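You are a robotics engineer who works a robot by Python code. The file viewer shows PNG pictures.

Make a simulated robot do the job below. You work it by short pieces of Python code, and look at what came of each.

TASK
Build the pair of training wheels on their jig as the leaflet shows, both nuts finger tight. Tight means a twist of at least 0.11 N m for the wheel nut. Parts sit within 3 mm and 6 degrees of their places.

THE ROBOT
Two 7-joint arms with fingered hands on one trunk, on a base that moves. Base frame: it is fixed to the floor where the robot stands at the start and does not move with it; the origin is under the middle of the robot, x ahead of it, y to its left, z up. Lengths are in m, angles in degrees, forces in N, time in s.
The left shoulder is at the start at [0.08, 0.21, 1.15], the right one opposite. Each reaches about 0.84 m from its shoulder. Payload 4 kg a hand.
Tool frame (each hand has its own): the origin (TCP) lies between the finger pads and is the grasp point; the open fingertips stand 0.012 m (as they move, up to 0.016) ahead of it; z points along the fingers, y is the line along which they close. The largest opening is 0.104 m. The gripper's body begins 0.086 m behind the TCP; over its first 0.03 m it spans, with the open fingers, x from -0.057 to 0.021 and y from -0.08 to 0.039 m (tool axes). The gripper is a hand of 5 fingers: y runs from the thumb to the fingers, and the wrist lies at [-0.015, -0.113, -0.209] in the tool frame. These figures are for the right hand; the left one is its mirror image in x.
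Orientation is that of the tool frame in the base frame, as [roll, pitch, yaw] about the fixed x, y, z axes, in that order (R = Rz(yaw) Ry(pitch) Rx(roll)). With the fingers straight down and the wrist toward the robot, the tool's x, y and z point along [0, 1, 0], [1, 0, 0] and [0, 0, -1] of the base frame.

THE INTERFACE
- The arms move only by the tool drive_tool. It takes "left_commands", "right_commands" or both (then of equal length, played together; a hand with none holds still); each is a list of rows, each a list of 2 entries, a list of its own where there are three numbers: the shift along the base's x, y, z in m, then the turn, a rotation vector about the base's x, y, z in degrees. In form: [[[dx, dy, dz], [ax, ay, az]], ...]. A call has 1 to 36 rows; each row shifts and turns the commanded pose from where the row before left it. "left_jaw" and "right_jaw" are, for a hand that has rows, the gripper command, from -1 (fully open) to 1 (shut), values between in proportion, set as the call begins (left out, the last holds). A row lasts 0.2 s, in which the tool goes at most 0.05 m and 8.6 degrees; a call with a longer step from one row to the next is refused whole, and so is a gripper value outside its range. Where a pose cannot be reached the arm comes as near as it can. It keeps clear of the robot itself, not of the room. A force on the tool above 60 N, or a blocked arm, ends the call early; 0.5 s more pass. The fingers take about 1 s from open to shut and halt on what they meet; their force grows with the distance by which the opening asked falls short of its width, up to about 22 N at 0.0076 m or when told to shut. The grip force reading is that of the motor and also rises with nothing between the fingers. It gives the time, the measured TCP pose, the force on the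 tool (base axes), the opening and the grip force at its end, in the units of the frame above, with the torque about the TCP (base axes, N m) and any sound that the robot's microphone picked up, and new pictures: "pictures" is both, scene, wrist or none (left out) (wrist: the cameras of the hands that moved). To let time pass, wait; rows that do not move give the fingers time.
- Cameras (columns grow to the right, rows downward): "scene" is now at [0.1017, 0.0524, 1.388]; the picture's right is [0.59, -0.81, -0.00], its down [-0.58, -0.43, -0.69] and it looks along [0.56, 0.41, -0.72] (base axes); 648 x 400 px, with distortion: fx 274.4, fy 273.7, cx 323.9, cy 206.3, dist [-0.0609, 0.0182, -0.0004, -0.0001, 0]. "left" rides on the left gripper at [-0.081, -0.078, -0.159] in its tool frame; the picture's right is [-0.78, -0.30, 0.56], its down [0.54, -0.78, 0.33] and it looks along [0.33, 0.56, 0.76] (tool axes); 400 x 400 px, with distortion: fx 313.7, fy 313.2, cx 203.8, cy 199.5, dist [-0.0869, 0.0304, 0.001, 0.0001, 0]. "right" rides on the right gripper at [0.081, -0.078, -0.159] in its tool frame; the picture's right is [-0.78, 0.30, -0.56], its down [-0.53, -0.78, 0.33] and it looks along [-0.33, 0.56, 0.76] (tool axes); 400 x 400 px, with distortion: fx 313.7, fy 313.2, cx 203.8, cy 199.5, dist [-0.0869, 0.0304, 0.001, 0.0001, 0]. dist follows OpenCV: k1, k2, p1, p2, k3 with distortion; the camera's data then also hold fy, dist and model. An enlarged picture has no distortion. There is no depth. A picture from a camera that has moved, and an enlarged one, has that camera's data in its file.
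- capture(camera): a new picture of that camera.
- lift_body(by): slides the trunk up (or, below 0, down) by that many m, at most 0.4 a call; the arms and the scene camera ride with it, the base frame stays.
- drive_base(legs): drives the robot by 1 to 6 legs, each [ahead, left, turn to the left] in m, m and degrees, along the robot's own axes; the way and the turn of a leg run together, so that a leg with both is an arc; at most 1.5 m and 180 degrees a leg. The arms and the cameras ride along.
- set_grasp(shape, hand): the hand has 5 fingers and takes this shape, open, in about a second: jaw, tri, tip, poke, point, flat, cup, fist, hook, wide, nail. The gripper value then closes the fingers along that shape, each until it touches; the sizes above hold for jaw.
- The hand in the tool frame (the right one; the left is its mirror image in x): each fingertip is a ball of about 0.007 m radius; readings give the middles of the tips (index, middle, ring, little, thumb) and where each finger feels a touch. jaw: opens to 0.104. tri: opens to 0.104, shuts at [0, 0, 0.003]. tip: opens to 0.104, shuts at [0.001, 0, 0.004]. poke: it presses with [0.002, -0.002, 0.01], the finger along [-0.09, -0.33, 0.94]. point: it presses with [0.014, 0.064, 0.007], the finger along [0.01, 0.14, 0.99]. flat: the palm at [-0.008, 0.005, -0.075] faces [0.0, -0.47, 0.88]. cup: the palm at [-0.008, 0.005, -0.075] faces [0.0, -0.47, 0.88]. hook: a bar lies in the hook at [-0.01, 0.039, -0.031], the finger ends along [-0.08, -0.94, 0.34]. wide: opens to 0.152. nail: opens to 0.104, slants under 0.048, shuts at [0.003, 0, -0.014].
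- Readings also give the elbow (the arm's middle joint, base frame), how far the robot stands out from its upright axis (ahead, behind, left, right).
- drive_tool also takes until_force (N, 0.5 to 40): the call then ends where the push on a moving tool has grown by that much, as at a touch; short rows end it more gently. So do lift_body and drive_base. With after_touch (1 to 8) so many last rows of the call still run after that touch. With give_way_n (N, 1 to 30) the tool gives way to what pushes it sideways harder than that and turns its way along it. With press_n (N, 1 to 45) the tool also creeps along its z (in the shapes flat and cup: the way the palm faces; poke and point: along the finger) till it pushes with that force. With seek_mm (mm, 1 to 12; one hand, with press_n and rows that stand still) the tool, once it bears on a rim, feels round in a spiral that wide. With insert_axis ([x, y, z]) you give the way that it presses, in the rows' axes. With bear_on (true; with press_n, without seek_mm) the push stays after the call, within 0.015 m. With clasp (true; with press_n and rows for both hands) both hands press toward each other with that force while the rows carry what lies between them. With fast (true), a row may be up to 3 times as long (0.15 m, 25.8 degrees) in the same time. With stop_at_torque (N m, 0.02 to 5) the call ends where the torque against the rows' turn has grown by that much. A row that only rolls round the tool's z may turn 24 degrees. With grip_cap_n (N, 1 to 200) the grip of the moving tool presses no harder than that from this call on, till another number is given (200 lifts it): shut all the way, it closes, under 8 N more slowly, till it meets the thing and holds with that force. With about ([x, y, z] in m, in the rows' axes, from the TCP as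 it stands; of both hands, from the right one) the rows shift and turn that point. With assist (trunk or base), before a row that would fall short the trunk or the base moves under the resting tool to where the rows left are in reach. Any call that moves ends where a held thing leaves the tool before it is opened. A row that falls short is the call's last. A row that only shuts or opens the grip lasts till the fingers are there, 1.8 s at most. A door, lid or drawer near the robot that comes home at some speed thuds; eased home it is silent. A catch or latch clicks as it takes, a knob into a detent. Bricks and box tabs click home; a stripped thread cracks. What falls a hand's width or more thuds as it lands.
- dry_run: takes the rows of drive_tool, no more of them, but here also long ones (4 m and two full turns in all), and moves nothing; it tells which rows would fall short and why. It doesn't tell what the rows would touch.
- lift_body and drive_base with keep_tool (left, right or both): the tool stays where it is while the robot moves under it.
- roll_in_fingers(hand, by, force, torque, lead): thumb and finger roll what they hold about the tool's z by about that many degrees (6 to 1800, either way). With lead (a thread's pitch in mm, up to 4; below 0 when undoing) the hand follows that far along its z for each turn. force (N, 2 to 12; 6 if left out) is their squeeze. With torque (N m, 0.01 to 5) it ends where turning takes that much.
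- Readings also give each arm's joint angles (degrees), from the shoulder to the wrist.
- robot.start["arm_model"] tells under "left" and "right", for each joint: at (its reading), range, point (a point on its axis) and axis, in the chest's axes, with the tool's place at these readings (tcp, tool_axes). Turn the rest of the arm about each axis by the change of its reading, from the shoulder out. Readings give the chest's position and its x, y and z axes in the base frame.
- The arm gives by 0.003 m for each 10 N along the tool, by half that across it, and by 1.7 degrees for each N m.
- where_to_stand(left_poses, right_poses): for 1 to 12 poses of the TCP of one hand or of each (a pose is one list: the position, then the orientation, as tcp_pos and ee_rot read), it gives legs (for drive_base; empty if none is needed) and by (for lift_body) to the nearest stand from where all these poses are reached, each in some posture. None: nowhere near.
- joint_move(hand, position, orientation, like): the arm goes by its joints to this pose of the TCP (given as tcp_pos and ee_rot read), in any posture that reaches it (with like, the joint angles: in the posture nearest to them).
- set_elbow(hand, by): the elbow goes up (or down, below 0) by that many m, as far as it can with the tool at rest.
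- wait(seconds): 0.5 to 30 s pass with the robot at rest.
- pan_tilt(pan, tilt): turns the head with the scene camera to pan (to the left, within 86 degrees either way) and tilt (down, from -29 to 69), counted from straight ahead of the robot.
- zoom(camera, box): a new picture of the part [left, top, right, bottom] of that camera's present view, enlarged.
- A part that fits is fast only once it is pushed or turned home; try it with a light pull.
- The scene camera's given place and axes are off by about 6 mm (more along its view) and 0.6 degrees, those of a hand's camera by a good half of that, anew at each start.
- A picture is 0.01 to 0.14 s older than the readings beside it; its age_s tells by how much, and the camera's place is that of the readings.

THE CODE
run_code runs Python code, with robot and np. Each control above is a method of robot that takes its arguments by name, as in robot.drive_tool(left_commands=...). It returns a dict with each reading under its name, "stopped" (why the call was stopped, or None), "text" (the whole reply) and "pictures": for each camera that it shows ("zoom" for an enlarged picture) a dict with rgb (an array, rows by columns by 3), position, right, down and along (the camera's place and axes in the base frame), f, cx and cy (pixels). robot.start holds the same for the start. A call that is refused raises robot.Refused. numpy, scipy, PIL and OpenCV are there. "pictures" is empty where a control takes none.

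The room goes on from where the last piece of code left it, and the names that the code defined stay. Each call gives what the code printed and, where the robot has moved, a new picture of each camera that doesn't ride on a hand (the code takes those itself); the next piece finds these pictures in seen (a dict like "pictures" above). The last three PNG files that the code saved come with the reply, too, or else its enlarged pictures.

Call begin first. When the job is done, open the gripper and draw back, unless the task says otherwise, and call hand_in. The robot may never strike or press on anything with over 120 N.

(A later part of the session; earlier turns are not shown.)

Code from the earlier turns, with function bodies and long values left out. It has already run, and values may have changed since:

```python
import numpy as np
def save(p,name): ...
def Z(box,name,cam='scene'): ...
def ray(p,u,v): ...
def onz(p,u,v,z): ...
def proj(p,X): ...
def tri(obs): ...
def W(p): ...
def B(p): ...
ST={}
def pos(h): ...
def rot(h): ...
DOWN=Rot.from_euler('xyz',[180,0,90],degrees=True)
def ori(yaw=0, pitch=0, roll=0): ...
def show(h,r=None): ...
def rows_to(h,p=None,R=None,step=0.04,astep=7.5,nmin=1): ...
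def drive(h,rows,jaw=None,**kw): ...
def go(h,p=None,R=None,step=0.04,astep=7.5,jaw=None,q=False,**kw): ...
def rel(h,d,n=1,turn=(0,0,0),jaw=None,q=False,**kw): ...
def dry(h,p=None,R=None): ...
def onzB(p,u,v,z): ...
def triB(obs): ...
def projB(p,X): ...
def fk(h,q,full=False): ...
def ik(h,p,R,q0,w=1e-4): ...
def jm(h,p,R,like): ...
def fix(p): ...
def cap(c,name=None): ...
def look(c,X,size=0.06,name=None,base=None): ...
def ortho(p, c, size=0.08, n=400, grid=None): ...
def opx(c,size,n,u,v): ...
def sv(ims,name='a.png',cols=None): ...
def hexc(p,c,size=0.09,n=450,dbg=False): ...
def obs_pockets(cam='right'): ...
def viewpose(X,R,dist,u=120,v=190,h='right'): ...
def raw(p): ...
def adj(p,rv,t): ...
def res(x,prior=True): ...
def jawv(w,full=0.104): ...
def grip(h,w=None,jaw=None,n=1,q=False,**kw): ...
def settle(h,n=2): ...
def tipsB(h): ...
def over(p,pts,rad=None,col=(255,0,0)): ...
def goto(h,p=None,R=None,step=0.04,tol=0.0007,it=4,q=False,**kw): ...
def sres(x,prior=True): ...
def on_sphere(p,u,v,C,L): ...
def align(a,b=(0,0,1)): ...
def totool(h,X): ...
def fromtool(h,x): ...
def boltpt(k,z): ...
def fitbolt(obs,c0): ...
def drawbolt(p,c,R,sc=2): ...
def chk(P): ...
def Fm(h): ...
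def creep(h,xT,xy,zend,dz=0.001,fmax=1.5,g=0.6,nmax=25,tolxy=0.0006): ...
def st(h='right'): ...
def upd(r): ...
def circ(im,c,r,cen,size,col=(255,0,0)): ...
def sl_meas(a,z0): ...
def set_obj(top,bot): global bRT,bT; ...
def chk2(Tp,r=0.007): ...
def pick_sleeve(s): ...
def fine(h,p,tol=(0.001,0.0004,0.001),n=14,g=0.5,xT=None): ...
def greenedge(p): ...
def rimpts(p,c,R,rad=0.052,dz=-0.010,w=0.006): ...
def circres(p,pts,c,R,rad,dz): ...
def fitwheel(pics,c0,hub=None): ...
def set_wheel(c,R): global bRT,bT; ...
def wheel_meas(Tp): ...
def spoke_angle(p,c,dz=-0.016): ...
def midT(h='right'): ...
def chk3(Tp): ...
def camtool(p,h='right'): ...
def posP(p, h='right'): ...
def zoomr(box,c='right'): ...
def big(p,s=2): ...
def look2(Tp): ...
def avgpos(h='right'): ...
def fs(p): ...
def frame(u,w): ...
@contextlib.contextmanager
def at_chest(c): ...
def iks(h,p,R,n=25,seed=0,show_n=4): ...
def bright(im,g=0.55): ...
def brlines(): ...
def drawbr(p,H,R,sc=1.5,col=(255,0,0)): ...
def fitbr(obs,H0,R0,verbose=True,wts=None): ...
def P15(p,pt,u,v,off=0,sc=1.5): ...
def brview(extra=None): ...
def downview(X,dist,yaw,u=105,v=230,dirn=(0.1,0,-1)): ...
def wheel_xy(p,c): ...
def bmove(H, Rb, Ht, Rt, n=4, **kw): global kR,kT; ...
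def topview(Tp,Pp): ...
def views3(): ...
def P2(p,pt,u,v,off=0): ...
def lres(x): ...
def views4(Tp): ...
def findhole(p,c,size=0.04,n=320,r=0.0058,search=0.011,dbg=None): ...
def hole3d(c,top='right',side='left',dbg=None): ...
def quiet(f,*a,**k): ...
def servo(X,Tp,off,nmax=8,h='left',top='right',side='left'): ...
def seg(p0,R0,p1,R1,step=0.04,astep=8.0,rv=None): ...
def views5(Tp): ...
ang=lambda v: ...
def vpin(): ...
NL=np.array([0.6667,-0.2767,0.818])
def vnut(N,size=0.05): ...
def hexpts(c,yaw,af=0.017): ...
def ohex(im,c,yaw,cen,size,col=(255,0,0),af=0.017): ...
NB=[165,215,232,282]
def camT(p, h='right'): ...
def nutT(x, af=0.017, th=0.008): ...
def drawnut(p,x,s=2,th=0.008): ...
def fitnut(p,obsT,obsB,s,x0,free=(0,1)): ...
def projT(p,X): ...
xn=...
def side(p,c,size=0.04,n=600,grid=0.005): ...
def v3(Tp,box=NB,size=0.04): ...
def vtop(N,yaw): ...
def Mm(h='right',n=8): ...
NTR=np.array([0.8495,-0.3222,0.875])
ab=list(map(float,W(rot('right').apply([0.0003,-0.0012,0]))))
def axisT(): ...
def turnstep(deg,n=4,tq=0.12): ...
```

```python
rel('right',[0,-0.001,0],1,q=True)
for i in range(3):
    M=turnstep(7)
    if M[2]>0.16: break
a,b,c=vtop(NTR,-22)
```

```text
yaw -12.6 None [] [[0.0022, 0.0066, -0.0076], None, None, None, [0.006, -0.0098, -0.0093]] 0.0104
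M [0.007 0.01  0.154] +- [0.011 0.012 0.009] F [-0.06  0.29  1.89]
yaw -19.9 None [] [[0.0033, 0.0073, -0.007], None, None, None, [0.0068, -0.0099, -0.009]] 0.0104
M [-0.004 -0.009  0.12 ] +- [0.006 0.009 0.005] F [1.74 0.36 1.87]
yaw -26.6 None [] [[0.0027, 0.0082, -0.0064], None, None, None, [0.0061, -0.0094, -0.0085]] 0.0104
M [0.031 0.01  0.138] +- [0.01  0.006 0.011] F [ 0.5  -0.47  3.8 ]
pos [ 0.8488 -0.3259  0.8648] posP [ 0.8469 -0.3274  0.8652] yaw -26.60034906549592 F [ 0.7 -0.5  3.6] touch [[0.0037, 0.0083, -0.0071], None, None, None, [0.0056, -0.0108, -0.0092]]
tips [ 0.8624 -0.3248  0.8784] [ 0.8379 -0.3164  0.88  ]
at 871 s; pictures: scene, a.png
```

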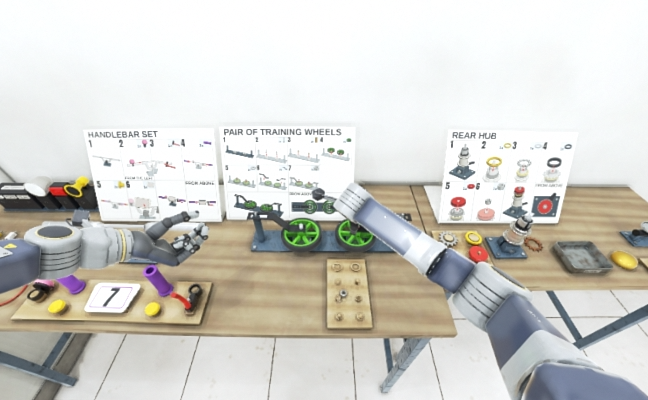

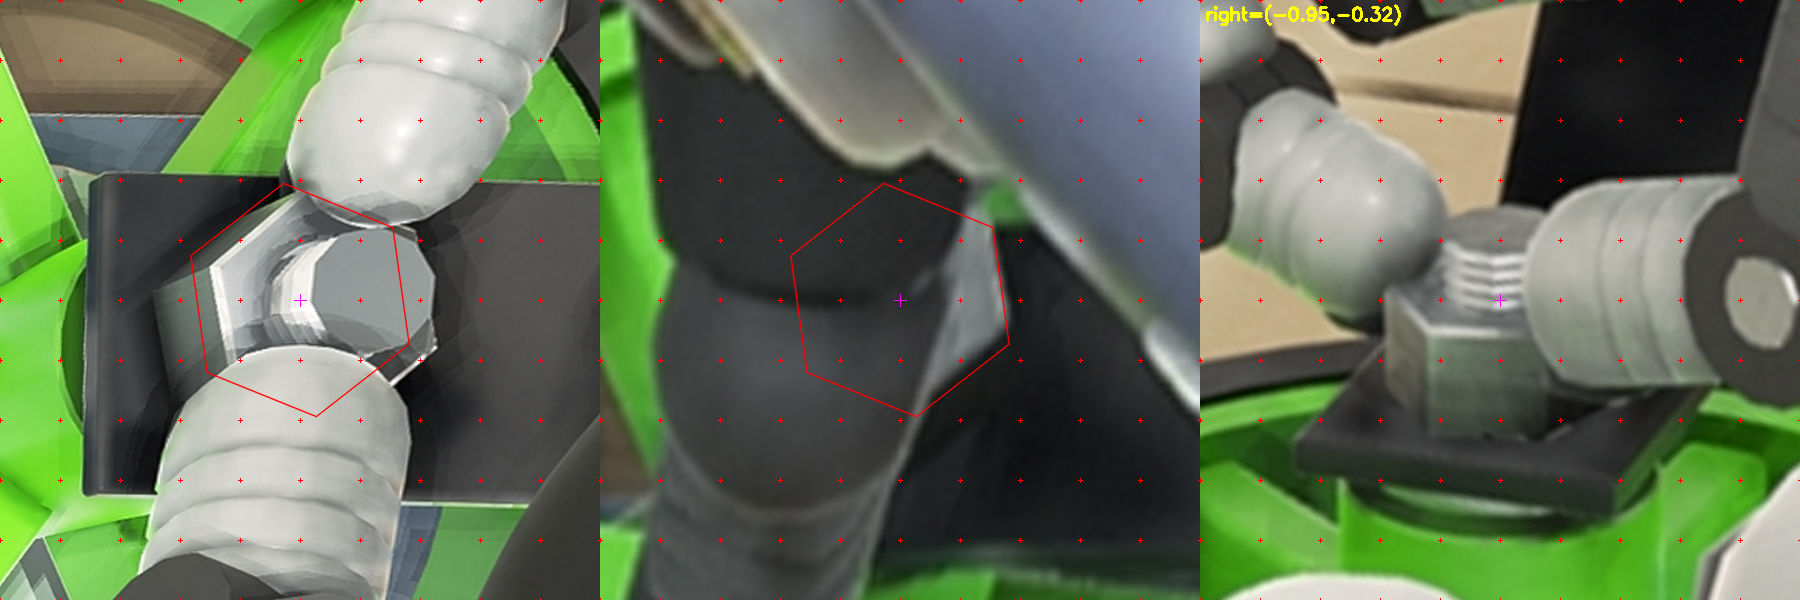

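```python
grip('right',0.028,n=2); rel('right',[0,0,0.003],1,q=True)
ab=list(map(float,W(rot('right').apply([0.0035,-0.0012,0]))))
r=rel('right',[0,0,0],12,turn=(0,0,64),about=ab,until_force=5); settle('right')
a,b,c=vtop(NTR,39); print(fromtool('right',[0.003,-0.0012,0]))
```

```text
right t 873.0 pos [ 0.8488 -0.3259  0.8645] rpy [ -0.3   0.1 -26.6] F [-0.4 -0.4  0. ] M [ 0.    0.   -0.03] open 0.0285 gf 0.1 stop None
    ['left_mean force: [-0.22, -0.19, 0.0]', 'right_mean force: [0.19, 0.08, 0.27]', "right joints allow a turn about the tool's z of: [50.0, -110.0]"]
   tips [[0.0025, 0.0208, -0.0139], [-0.007, -0.0031, -0.048], [-0.025, -0.0068, -0.0558], [-0.0371, -0.0084, -0.062], [0.0023, -0.0228, -0.0152]]
right t 876.6 pos [ 0.8526 -0.3258  0.8672] rpy [-0.4  0.  37.3] F [-0.   0.1 -0.2] M [-0.01 -0.02 -0.01] open 0.0285 gf 0.0 stop None
    ["right joints allow a turn about the tool's z of: [110.0, -50.0]"]
pos [ 0.8534 -0.3244  0.8661] posP [ 0.8521 -0.3258  0.8662] yaw 37.20052359691479 F [ 0.1 -0.2 -0.1] touch None
tips [ 0.8684 -0.3098  0.88  ] [ 0.8338 -0.3363  0.8812]
[ 0.8507 -0.3228  0.8661]
at 877 s; pictures: scene, a.png
```

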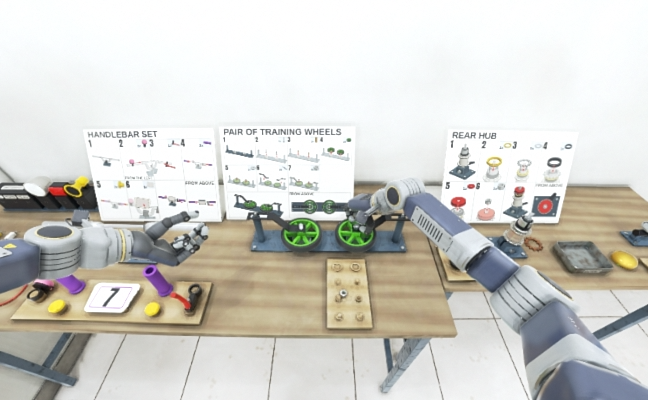

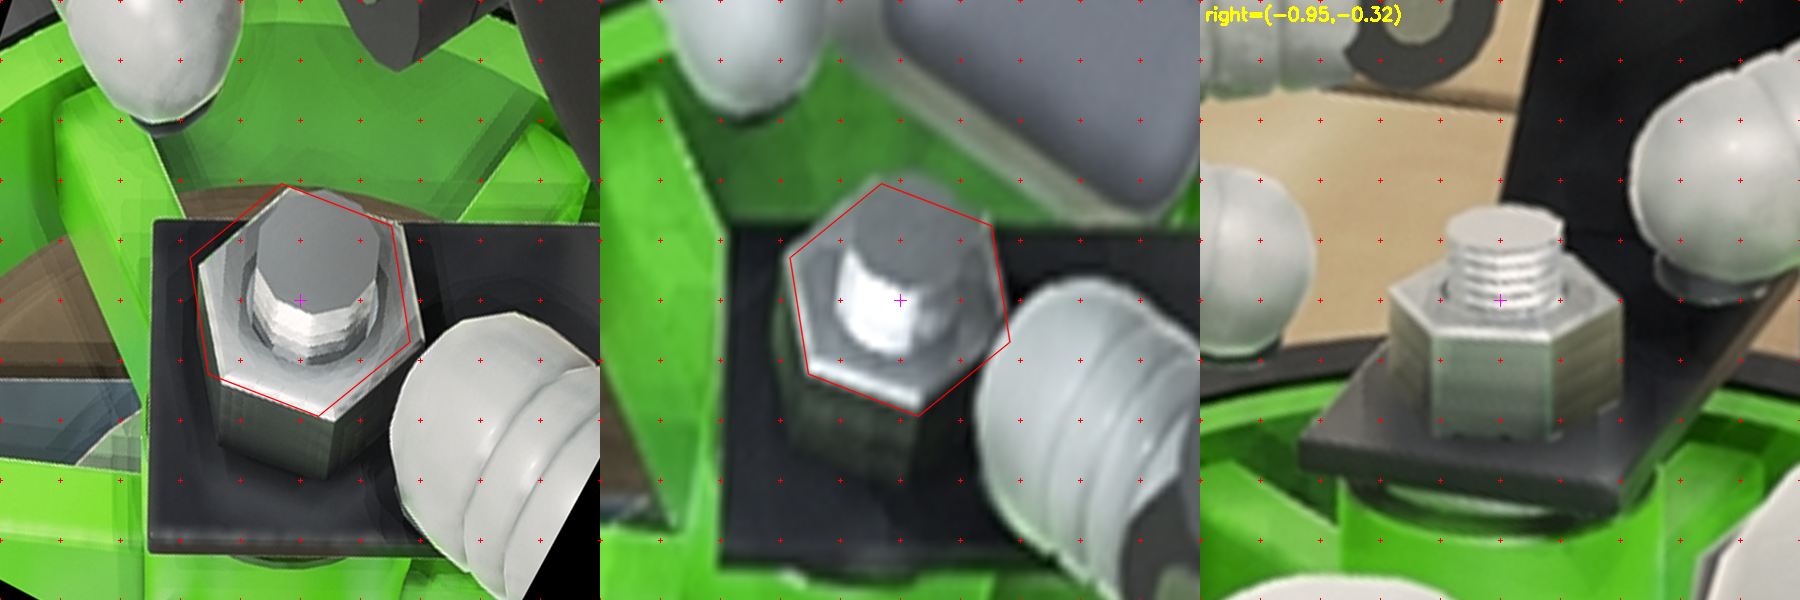

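```python
rel('right',[-0.0005,0.0003,-0.0022],2,until_force=4)
grip('right',jaw=1,n=3,grip_cap_n=8); grip('right',jaw=1,n=3,grip_cap_n=17); M0=Mm(n=4)
def relieve():
    F=Fm('right'); d=np.clip(F[:2]*0.0004,-0.001,0.001)
    if np.abs(F[:2]).max()>1.2: rel('right',[d[0],d[1],0],1,q=True)
for i in range(6):
    relieve(); M=turnstep(7,tq=0.2)
    if M[2]>0.18: break
a,b,c=vtop(NTR,10)
```

```text
right t 877.7 pos [ 0.8535 -0.3248  0.8655] rpy [-0.4 -0.1 37.1] F [0.8 0.2 1. ] M [-0.01 -0.    0.  ] open 0.0285 gf 0.1 stop None
    ["right joints allow a turn about the tool's z of: [110.0, -50.0]"]
right t 879.6 pos [ 0.8516 -0.3242  0.866 ] rpy [-0.3 -0.1 37.2] F [ 0.9 -0.1  1.4] M [-0.02  0.01  0.03] open 0.0116 gf 8.3 stop None
    ['left_mean force: [0.01, 0.13, 0.0]', 'right_mean force: [0.29, 0.22, 1.15]', 'right_touch: [[-0.0007, 0.0081, -0.0089], -, -, -, [0.0009, -0.0098, -0.0093]]', "right joints allow a turn about the tool's z of: [110.0, -50.0]"]
   tips [[0.0026, 0.013, -0.0128], [-0.0083, -0.0035, -0.0544], [-0.0248, -0.0069, -0.0619], [-0.0355, -0.0081, -0.0662], [0.0021, -0.0153, -0.0151]]
right t 881.0 pos [ 0.852  -0.3258  0.8672] rpy [-0.2  0.2 36.8] F [ 0.  -2.3  6. ] M [-0.04  0.04 -0.05] open 0.0102 gf 16.6 stop None
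    ['left_mean force: [0.11, 0.1, -0.18]', 'right_mean force: [0.77, -0.35, 3.55]', 'right_touch: [[0.0107, 0.0067, -0.0085], -, -, -, [0.0078, -0.0113, -0.0075]]', "right joints allow a turn about the tool's z of: [110.0, -50.0]"]
   tips [[0.0086, 0.0111, -0.0136], [-0.0079, -0.0015, -0.0575], [-0.0248, -0.0054, -0.0651], [-0.037, -0.0057, -0.0707], [0.0039, -0.0147, -0.0135]]
M [0.015 0.054 0.002] +- [0.01  0.009 0.043] F [ 0.09 -2.52  5.86]
yaw 30.5 None [] [[-0.0016, 0.0066, -0.0063], None, None, None, [0.0009, -0.0095, -0.0072]] 0.01
M [0.01  0.017 0.142] +- [0.008 0.007 0.008] F [0.34 1.43 2.93]
yaw 23.4 None [] [[-0.0006, 0.0064, -0.0068], None, None, None, [0.0038, -0.0102, -0.0078]] 0.01
M [0.005 0.02  0.152] +- [0.007 0.004 0.017] F [0.67 1.6  3.09]
yaw 16.3 None [] [[-0.0006, 0.0079, -0.0074], None, None, None, [0.006, -0.0111, -0.007]] 0.0099
M [-0.007  0.032  0.184] +- [0.009 0.003 0.013] F [-0.21 -0.87  3.57]
pos [ 0.8514 -0.3255  0.867 ] posP [ 0.8519 -0.3259  0.8665] yaw 16.19930186688147 F [ 0.2 -0.5  3.7] touch [[-0.0013, 0.0082, -0.0072], None, None, None, [0.0059, -0.0104, -0.0076]]
tips [ 0.8636 -0.3189  0.8795] [ 0.8359 -0.3275  0.8807]
at 895 s; pictures: scene, a.png
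```

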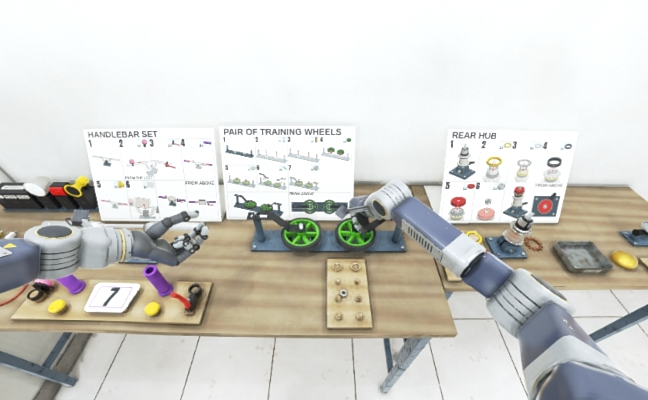

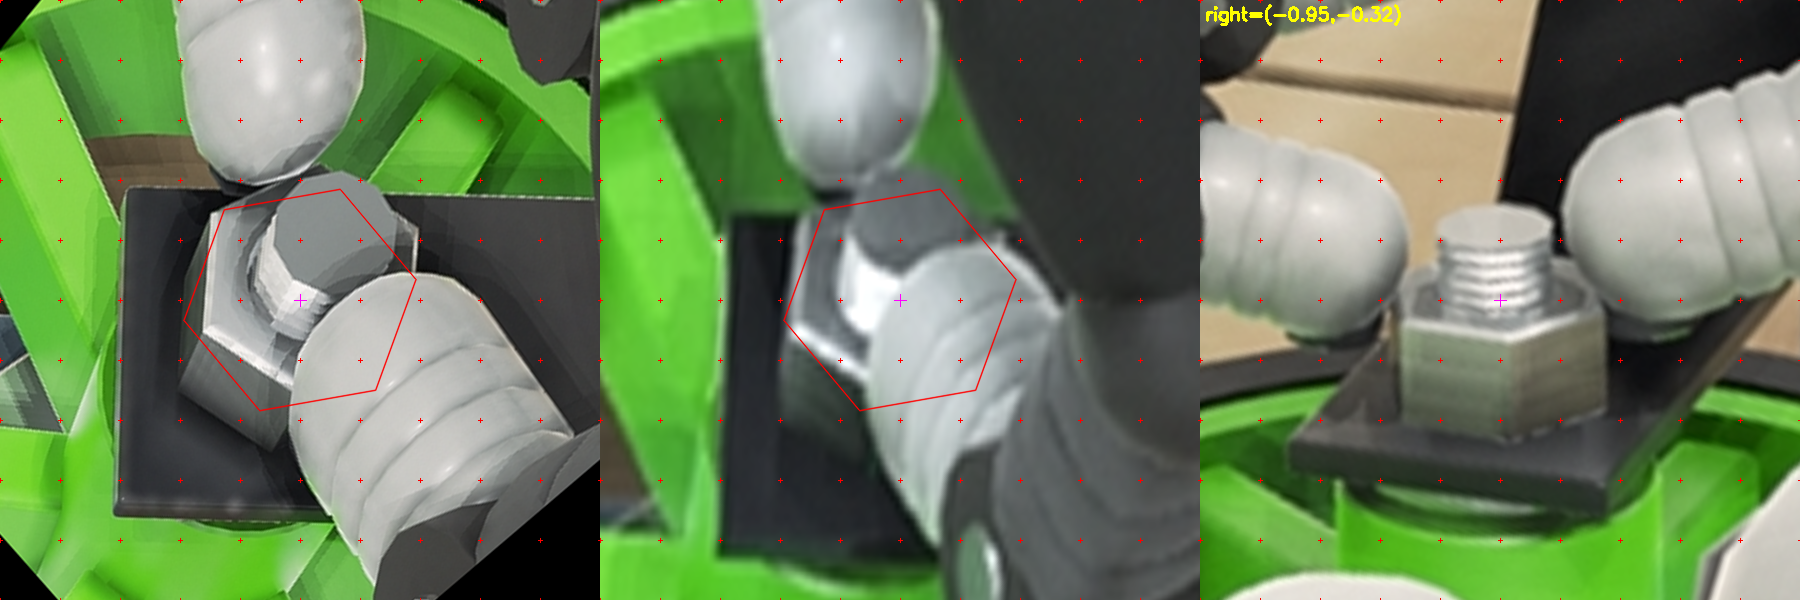

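```python
M=Mm(n=10)
grip('right',0.028,n=2); M0=Mm(n=6)
rel('right',[0,0,0.03],5,until_force=5); rel('right',[0,0,0.04],2); settle('right')
a,b,c=vtop(NTR,23)
```

```text
M [0.02  0.026 0.18 ] +- [0.004 0.006 0.013] F [-0.01 -1.25  3.47]
right t 902.6 pos [ 0.8528 -0.3258  0.8679] rpy [-0.2  0.4 16.1] F [ 0.1 -0.   0.6] M [ 0.03  0.02 -0.01] open 0.0281 gf 0.1 stop None
    ['left_mean force: [-0.14, 0.08, 0.17]', 'right_mean force: [0.39, -0.6, -0.14]', "right joints allow a turn about the tool's z of: [90.0, -70.0]"]
   tips [[0.0016, 0.0208, -0.0133], [-0.0095, -0.0033, -0.0469], [-0.025, -0.0071, -0.0557], [-0.037, -0.0079, -0.0623], [0.0028, -0.0221, -0.0154]]
M [-0.007 -0.002 -0.007] +- [0.006 0.006 0.01 ] F [-0.02  0.05 -0.06]
right t 907.4 pos [ 0.8515 -0.326   0.8961] rpy [-0.2  0.3 16.1] F [0.1 0.3 0. ] M [ 0.    0.   -0.01] open 0.0281 gf 0.2 stop None
    ["right joints allow a turn about the tool's z of: [100.0, -70.0]"]
right t 908.2 pos [ 0.8525 -0.3253  0.936 ] rpy [-0.2  0.3 16.1] F [ 0.5 -0.3  0. ] M [-0.03 -0.01 -0.03] open 0.0281 gf 0.0 stop None
    ["right joints allow a turn about the tool's z of: [100.0, -80.0]"]
pos [ 0.8525 -0.3251  0.9359] posP [ 0.8514 -0.3249  0.9369] yaw 16.198603716749762 F [ 0.5 -0.4 -0. ] touch None
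tips [ 0.8721 -0.3177  0.949 ] [ 0.8306 -0.3285  0.9514]
at 909 s; pictures: scene, a.png
```

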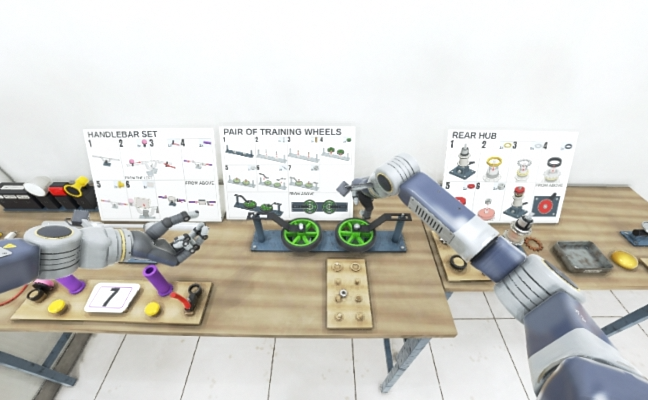

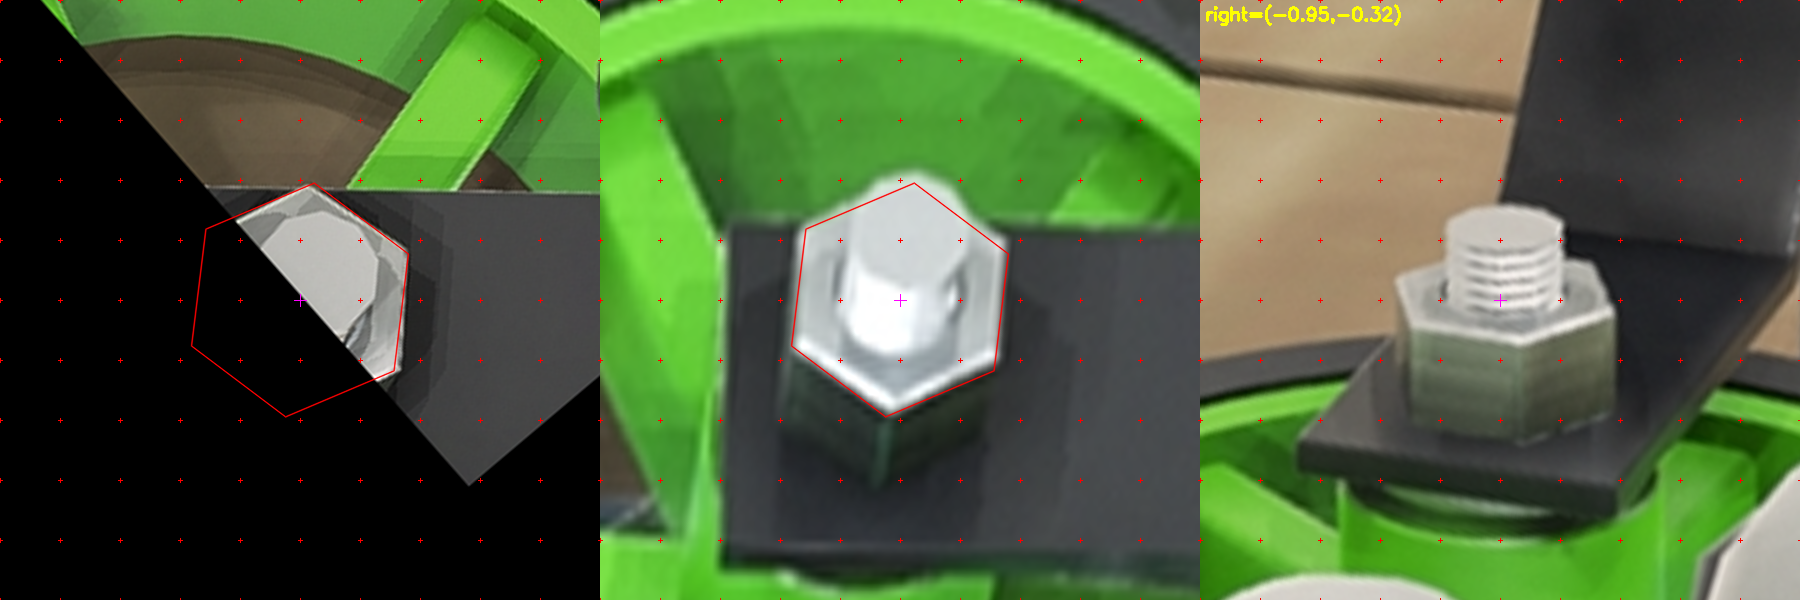

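```python
upd(robot.set_grasp(shape='tip',hand='right')); grip('right',0.028,n=2,q=True)
go('right',[0.74,-0.29,0.95],ori(50),q=True); go('right',[NL[0],NL[1],0.88],ori(85),q=True); settle('right')
go('right',[NL[0],NL[1],0.845],ori(85),step=0.012); settle('right')
print(ST['right_joint angles'],B(ST['right_elbow']))
def vtray(N,yaw,size=0.06):
    a=look('right',N,0.08); b=look('scene',N,0.06)
    t=tipsB('right'); print('tips',t[0],t[4],'mid',(t[0]+t[4])/2,'posP',posP(a),'pos',pos('right'),'F',np.round(Fm('right'),1),ST.get('right_touch'))
    sv([ohex(ortho(a,N,size,600,0.005),N,yaw,N,size),ohex(ortho(b,N,size,600,0.005),N,yaw,N,size)],'a.png'); return a,b
a,b=vtray(NL,85)
```

```text
right t 916.4 pos [ 0.6689 -0.2772  0.8453] rpy [ 0.1 -0.1 85. ] F [ 0.9 -0.3  0. ] M [-0.01 -0.03  0.02] open 0.0266 gf 0.0 stop None
    ["right joints allow a turn about the tool's z of: [150.0, -130.0]"]
[40.1, 48.6, -81.4, 81.1, 76.7, -66.1, -53.1] [ 0.4447 -0.5886  1.0388]
tips [ 0.6707 -0.2563  0.8419] [ 0.6669 -0.299   0.8428] mid [ 0.6688 -0.2776  0.8423] posP [ 0.6685 -0.278   0.8449] pos [ 0.6688 -0.2771  0.8453] F [ 0.   0.  -0.3] None
at 917 s; pictures: scene, a.png
```

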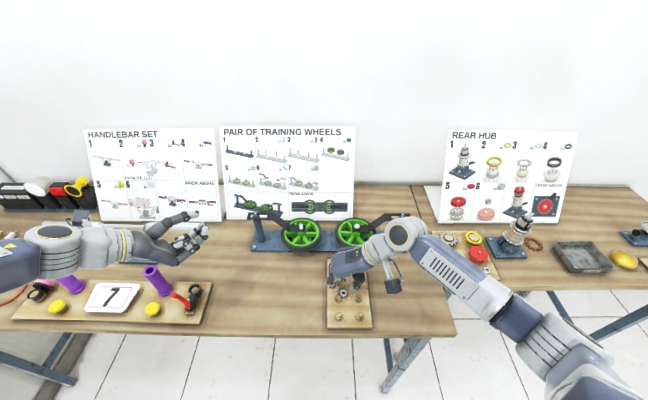

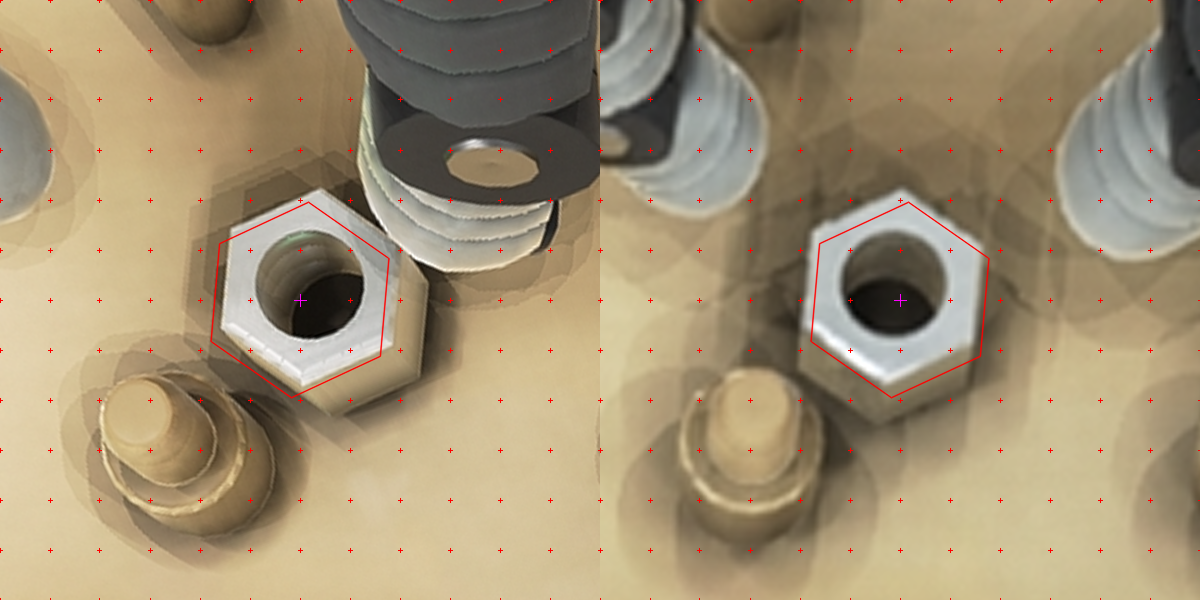

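```python
NL=np.array([0.668,-0.277,0.8175])
rel('right',[-0.0006,0.0008,-0.017],6,until_force=3); 
rel('right',[0,0,-0.009],9,until_force=2.5); settle('right')
a,b=vtray(NL,85)
```

```text
right t 918.6 pos [ 0.6668 -0.2781  0.8272] rpy [ 0.2 -0.1 85. ] F [ 0.   0.5 -0.2] M [-0.02 -0.02  0.01] open 0.0266 gf 0.0 stop None
    ["right joints allow a turn about the tool's z of: [150.0, -130.0]"]
right t 920.9 pos [ 0.6678 -0.2766  0.821 ] rpy [ 0.2 -0.1 85. ] F [ 1.6 -0.2  1. ] M [-0.01  0.04  0.01] open 0.027 gf 0.1 stop stopped in row 9 (right hand): the force on the tool changed by as much as was asked; the commanded pose now lies on the row's line, as far along as the tool got
    ['right_touch: [-, -, -, -, [0.0035, -0.026, 0.0123]]', "right joints allow a turn about the tool's z of: [160.0, -130.0]", "stopped in row 9 (right hand): the force on the tool changed by as much as was asked; the commanded pose now lies on the row's line, as far along as the tool got"]
tips [ 0.6695 -0.2555  0.8176] [ 0.6657 -0.2981  0.8185] mid [ 0.6676 -0.2768  0.818 ] posP [ 0.6664 -0.2768  0.8212] pos [ 0.6676 -0.2763  0.821 ] F [ 0.1 -0.5  0.6] [None, None, None, None, [0.0033, -0.026, 0.0118]]
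at 921 s; pictures: scene, a.png
```

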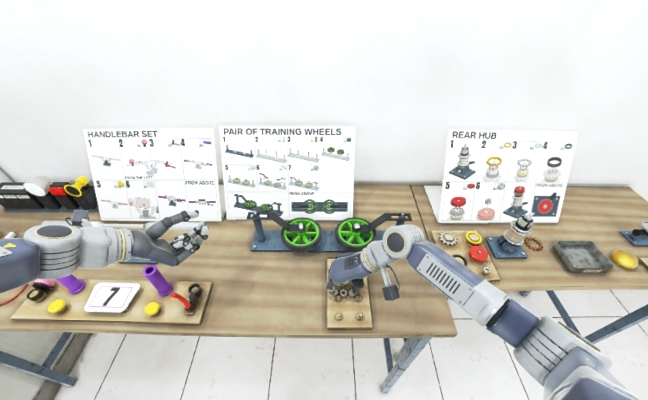

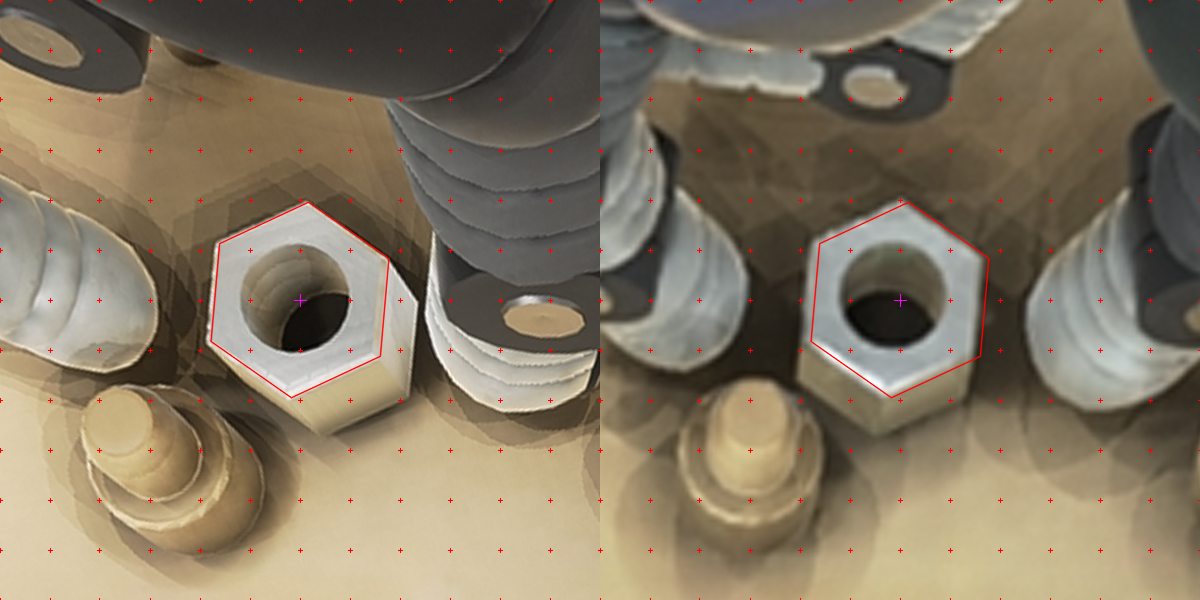

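```python
rel('right',[0.0009,0,0],1,q=True)
grip('right',jaw=1,n=3,grip_cap_n=5); settle('right')
a,b=vtray(NL,85); refL=zoomr(NB); sv([drawnut(refL,xn,2)],'b.png')
```

```text
right t 923.2 pos [ 0.6678 -0.2749  0.8207] rpy [ 0.1 -0.1 85. ] F [-0.1  0.8  0.1] M [-0.    0.02 -0.03] open 0.0155 gf 4.8 stop None
    ['left_mean force: [0.18, 0.2, 0.06]', 'right_mean force: [-0.24, 0.25, 1.72]', 'right_touch: [[0.0007, 0.0079, 0.0049], -, -, -, [0.0017, -0.0105, 0.0045]]', "right joints allow a turn about the tool's z of: [160.0, -130.0]"]
   tips [[0.0014, 0.0126, 0.0047], [-0.0101, -0.0033, -0.0474], [-0.0249, -0.0072, -0.0564], [-0.0361, -0.0084, -0.0626], [0.0001, -0.0153, 0.0025]]
tips [ 0.6675 -0.2625  0.816 ] [ 0.6665 -0.2899  0.8183] mid [ 0.667  -0.2762  0.8171] posP [ 0.6676 -0.2765  0.8216] pos [ 0.6678 -0.2752  0.8207] F [-0.1 -0.   1. ] [[0.0011, 0.0088, 0.0053], None, None, None, [0.0008, -0.0095, 0.0031]]
at 924 s; pictures: scene, a.png, b.png
```

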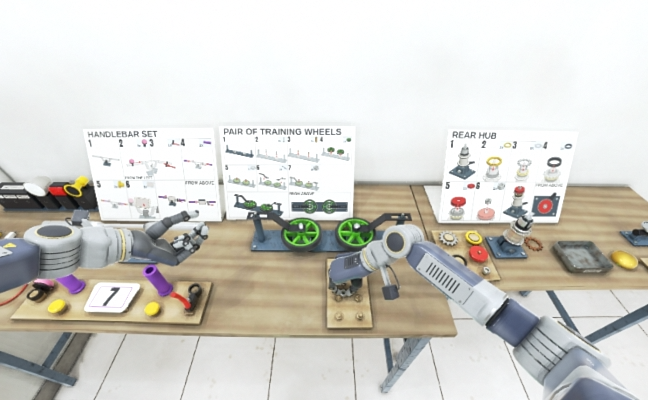

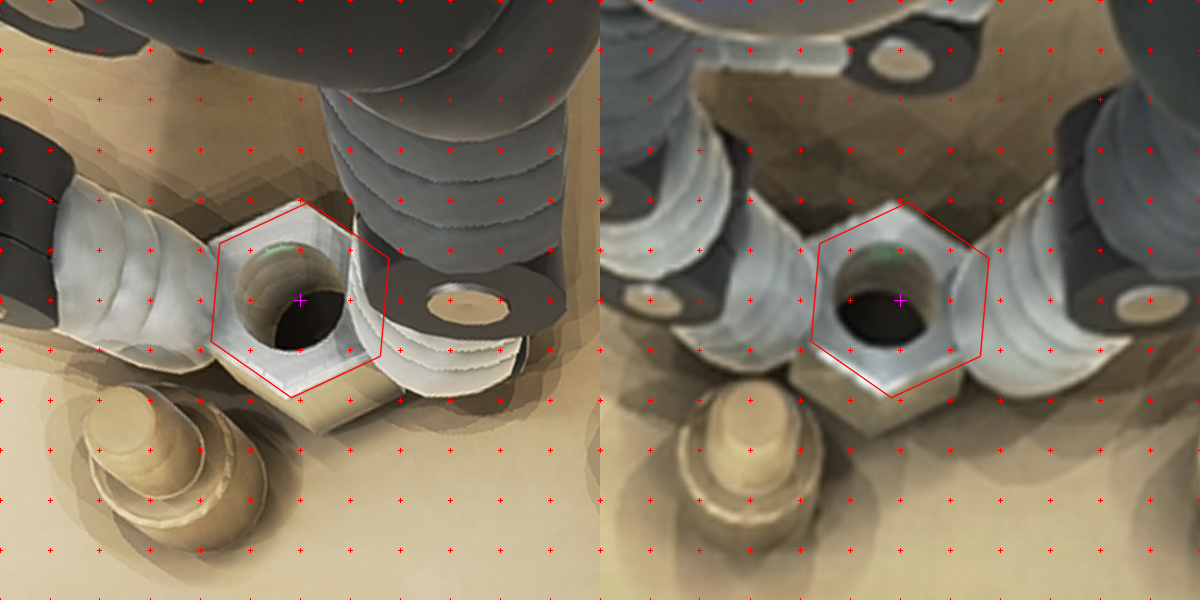

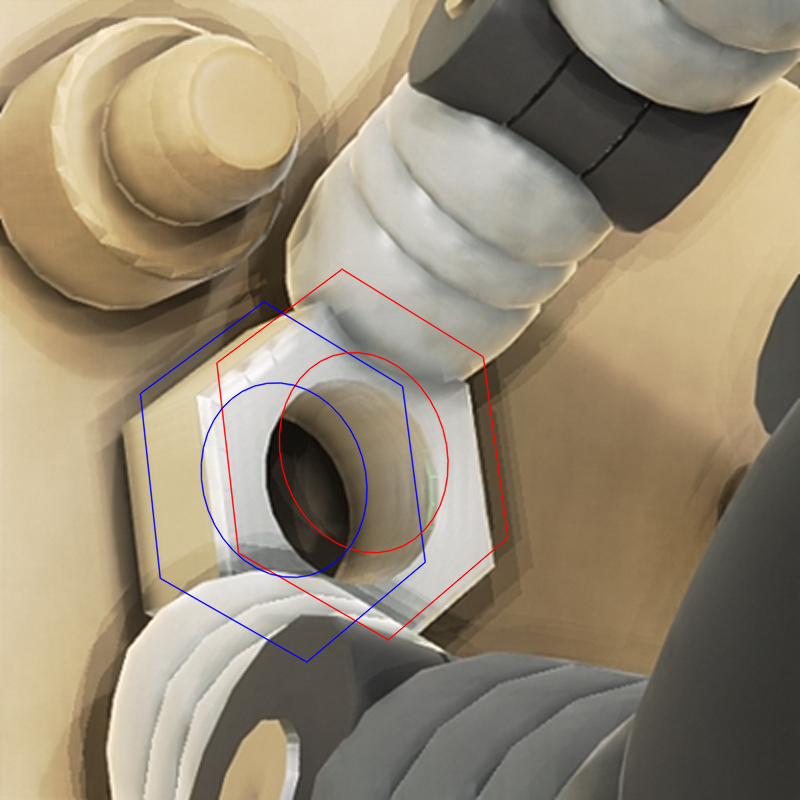

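```python
rel('right',[0.008,-0.003,0.0005],4)
rel('right',[0,0,0.003],2); settle('right'); m1=zoomr(NB)
upd(robot.wait(seconds=10)); m2=zoomr(NB); print(ST.get('right_touch'),ST['right_opening'],ST['right_finger_force'])
xl=fitnut(refL,{0:(197,396),1:(328,301),2:(470,381),3:(495,564)},{0:(122,431),5:(146,612)},2,np.array([0,0,0.0035,0,0,0.]),free=(0,1,3,4,5)); print(xl)
sv([drawnut(refL,xl,1.5),drawnut(m1,xl,1.5),drawnut(m2,xl,1.5)],'a.png',3)
```

```text
right t 924.8 pos [ 0.6753 -0.2795  0.8214] rpy [ 0.2 -0.1 85. ] F [-0.4 -0.5 -0.2] M [ 0.01  0.   -0.01] open 0.0152 gf 5.1 stop None
    ['right_touch: [[0.001, 0.007, 0.0038], -, -, -, [0.0009, -0.009, 0.003]]', "right joints allow a turn about the tool's z of: [160.0, -130.0]"]
right t 926.3 pos [ 0.6766 -0.2794  0.8242] rpy [ 0.2 -0.1 85. ] F [-0.7  0.1 -0.2] M [0.06 0.01 0.01] open 0.0152 gf 5.1 stop None
    ['right_touch: [[0.0008, 0.0081, 0.0031], -, -, -, [0.0011, -0.0091, 0.0029]]', "right joints allow a turn about the tool's z of: [160.0, -130.0]"]
[[0.0002, 0.008, 0.0033], None, None, None, [0.0004, -0.0087, 0.0044]] 0.0111 4.1
[ 0.1  1.3 -4.9  0.1 -2.6  3.6 -1.  -0.4  5.  -2.9  2.9 -1.4]
[-0.0002  0.0005  0.0035 -1.0887 -1.6209 -1.0453]
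at 937 s; pictures: scene, a.png
```

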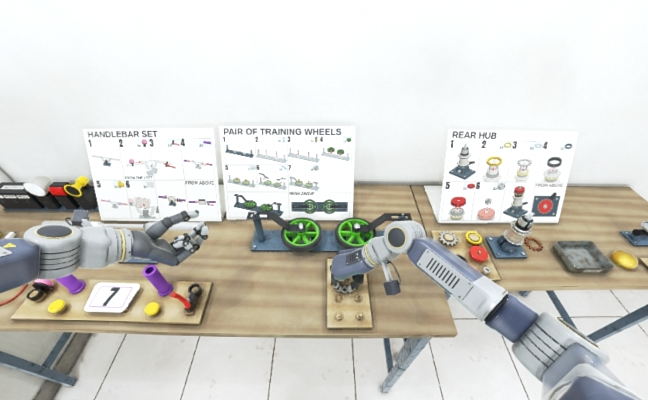

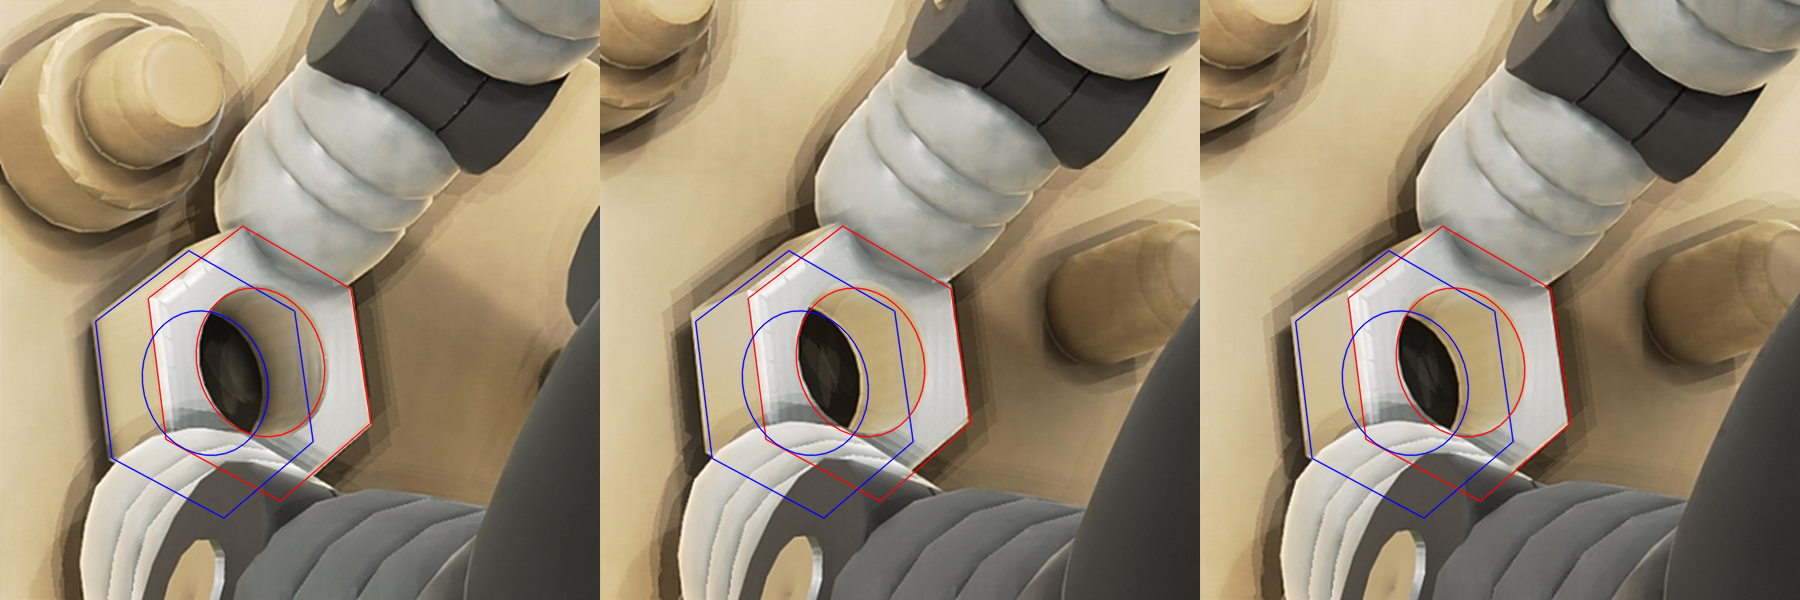

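```python
PG=np.array([0.6520,-0.3144,0.824])
rel('right',[0,0,0.018],3,q=True)
d=np.array([PG[0],PG[1],0.8385])-fromtool('right',xl[:3]); rel('right',d,5); settle('right')
a=zoomr([160,210,240,290]); b=look('scene',PG,0.05)
Nt=fromtool('right',xl[:3]); print(Nt,posP(a),ST['right_opening'])
sv([side(a,PG+[0,0,0.003],0.04),side(b,PG+[0,0,0.003],0.04),drawnut(a,xl,1.5)],'a.png',3)
```

```text
right t 939.3 pos [ 0.6491 -0.3152  0.8429] rpy [-0.   0.4 85.1] F [-0.1  0.4 -0.6] M [ 0.02 -0.01 -0.01] open 0.0111 gf 4.9 stop None
    ['right_touch: [[-0.0004, 0.0078, 0.0042], -, -, -, [0.0001, -0.0085, 0.0043]]', "right joints allow a turn about the tool's z of: [150.0, -140.0]"]
[ 0.6496 -0.3147  0.8395] [ 0.6499 -0.3151  0.8434] 0.0111
at 940 s; pictures: scene, a.png
```

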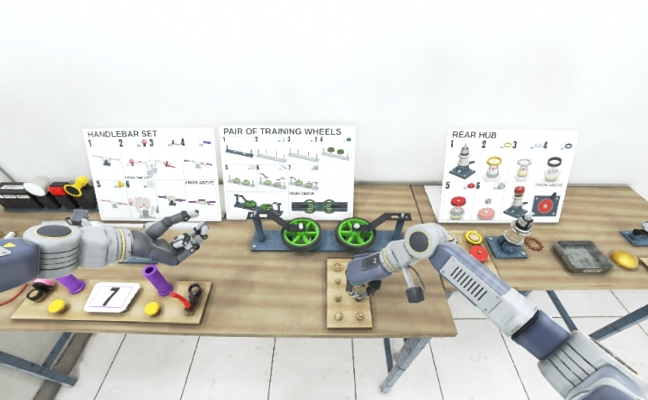

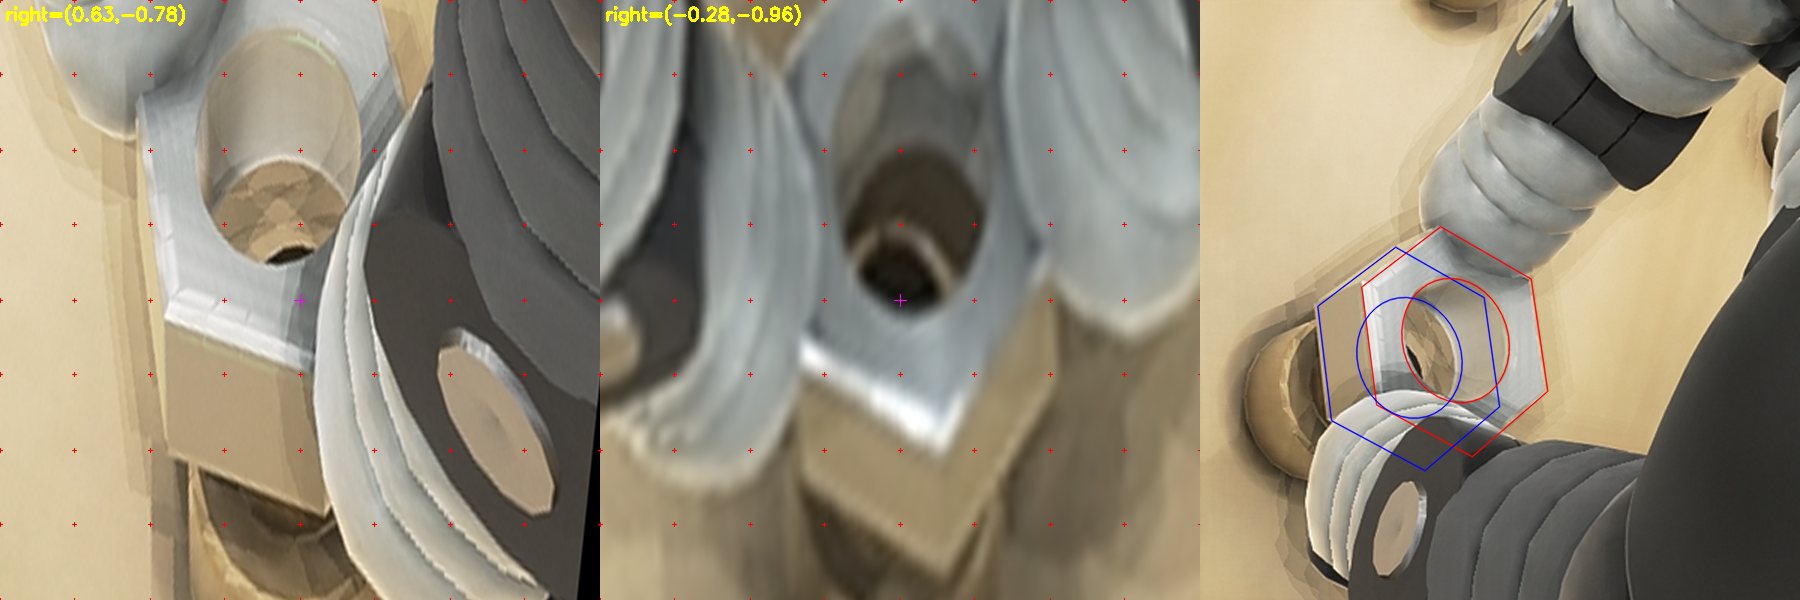

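```python
def vpeg():
    a=zoomr([160,210,240,290]); b=look('scene',PG,0.05)
    Nt=fromtool('right',xl[:3]); print(Nt,posP(a),ST['right_opening'],np.round(Fm('right'),1))
    sv([side(a,PG,0.04),side(b,PG,0.04),drawnut(a,xl,1.5)],'a.png',3)
rel('right',[0.0028,0.0004,0],2,q=True); rel('right',[0,0,-0.006],4,until_force=2); settle('right'); vpeg()
```

```text
right t 941.8 pos [ 0.6518 -0.3157  0.8361] rpy [-0.   0.4 85. ] F [ 0.  -1.3 -0.8] M [0.06 0.03 0.  ] open 0.0111 gf 5.6 stop None
    ['right_touch: [[0.0001, 0.0078, 0.0041], -, -, -, [0.0002, -0.0093, 0.0034]]', "right joints allow a turn about the tool's z of: [150.0, -140.0]"]
[ 0.652  -0.3153  0.8326] [ 0.6511 -0.3162  0.8351] 0.0111 [-0.3 -0.  -0.6]
at 942 s; pictures: scene, a.png
```

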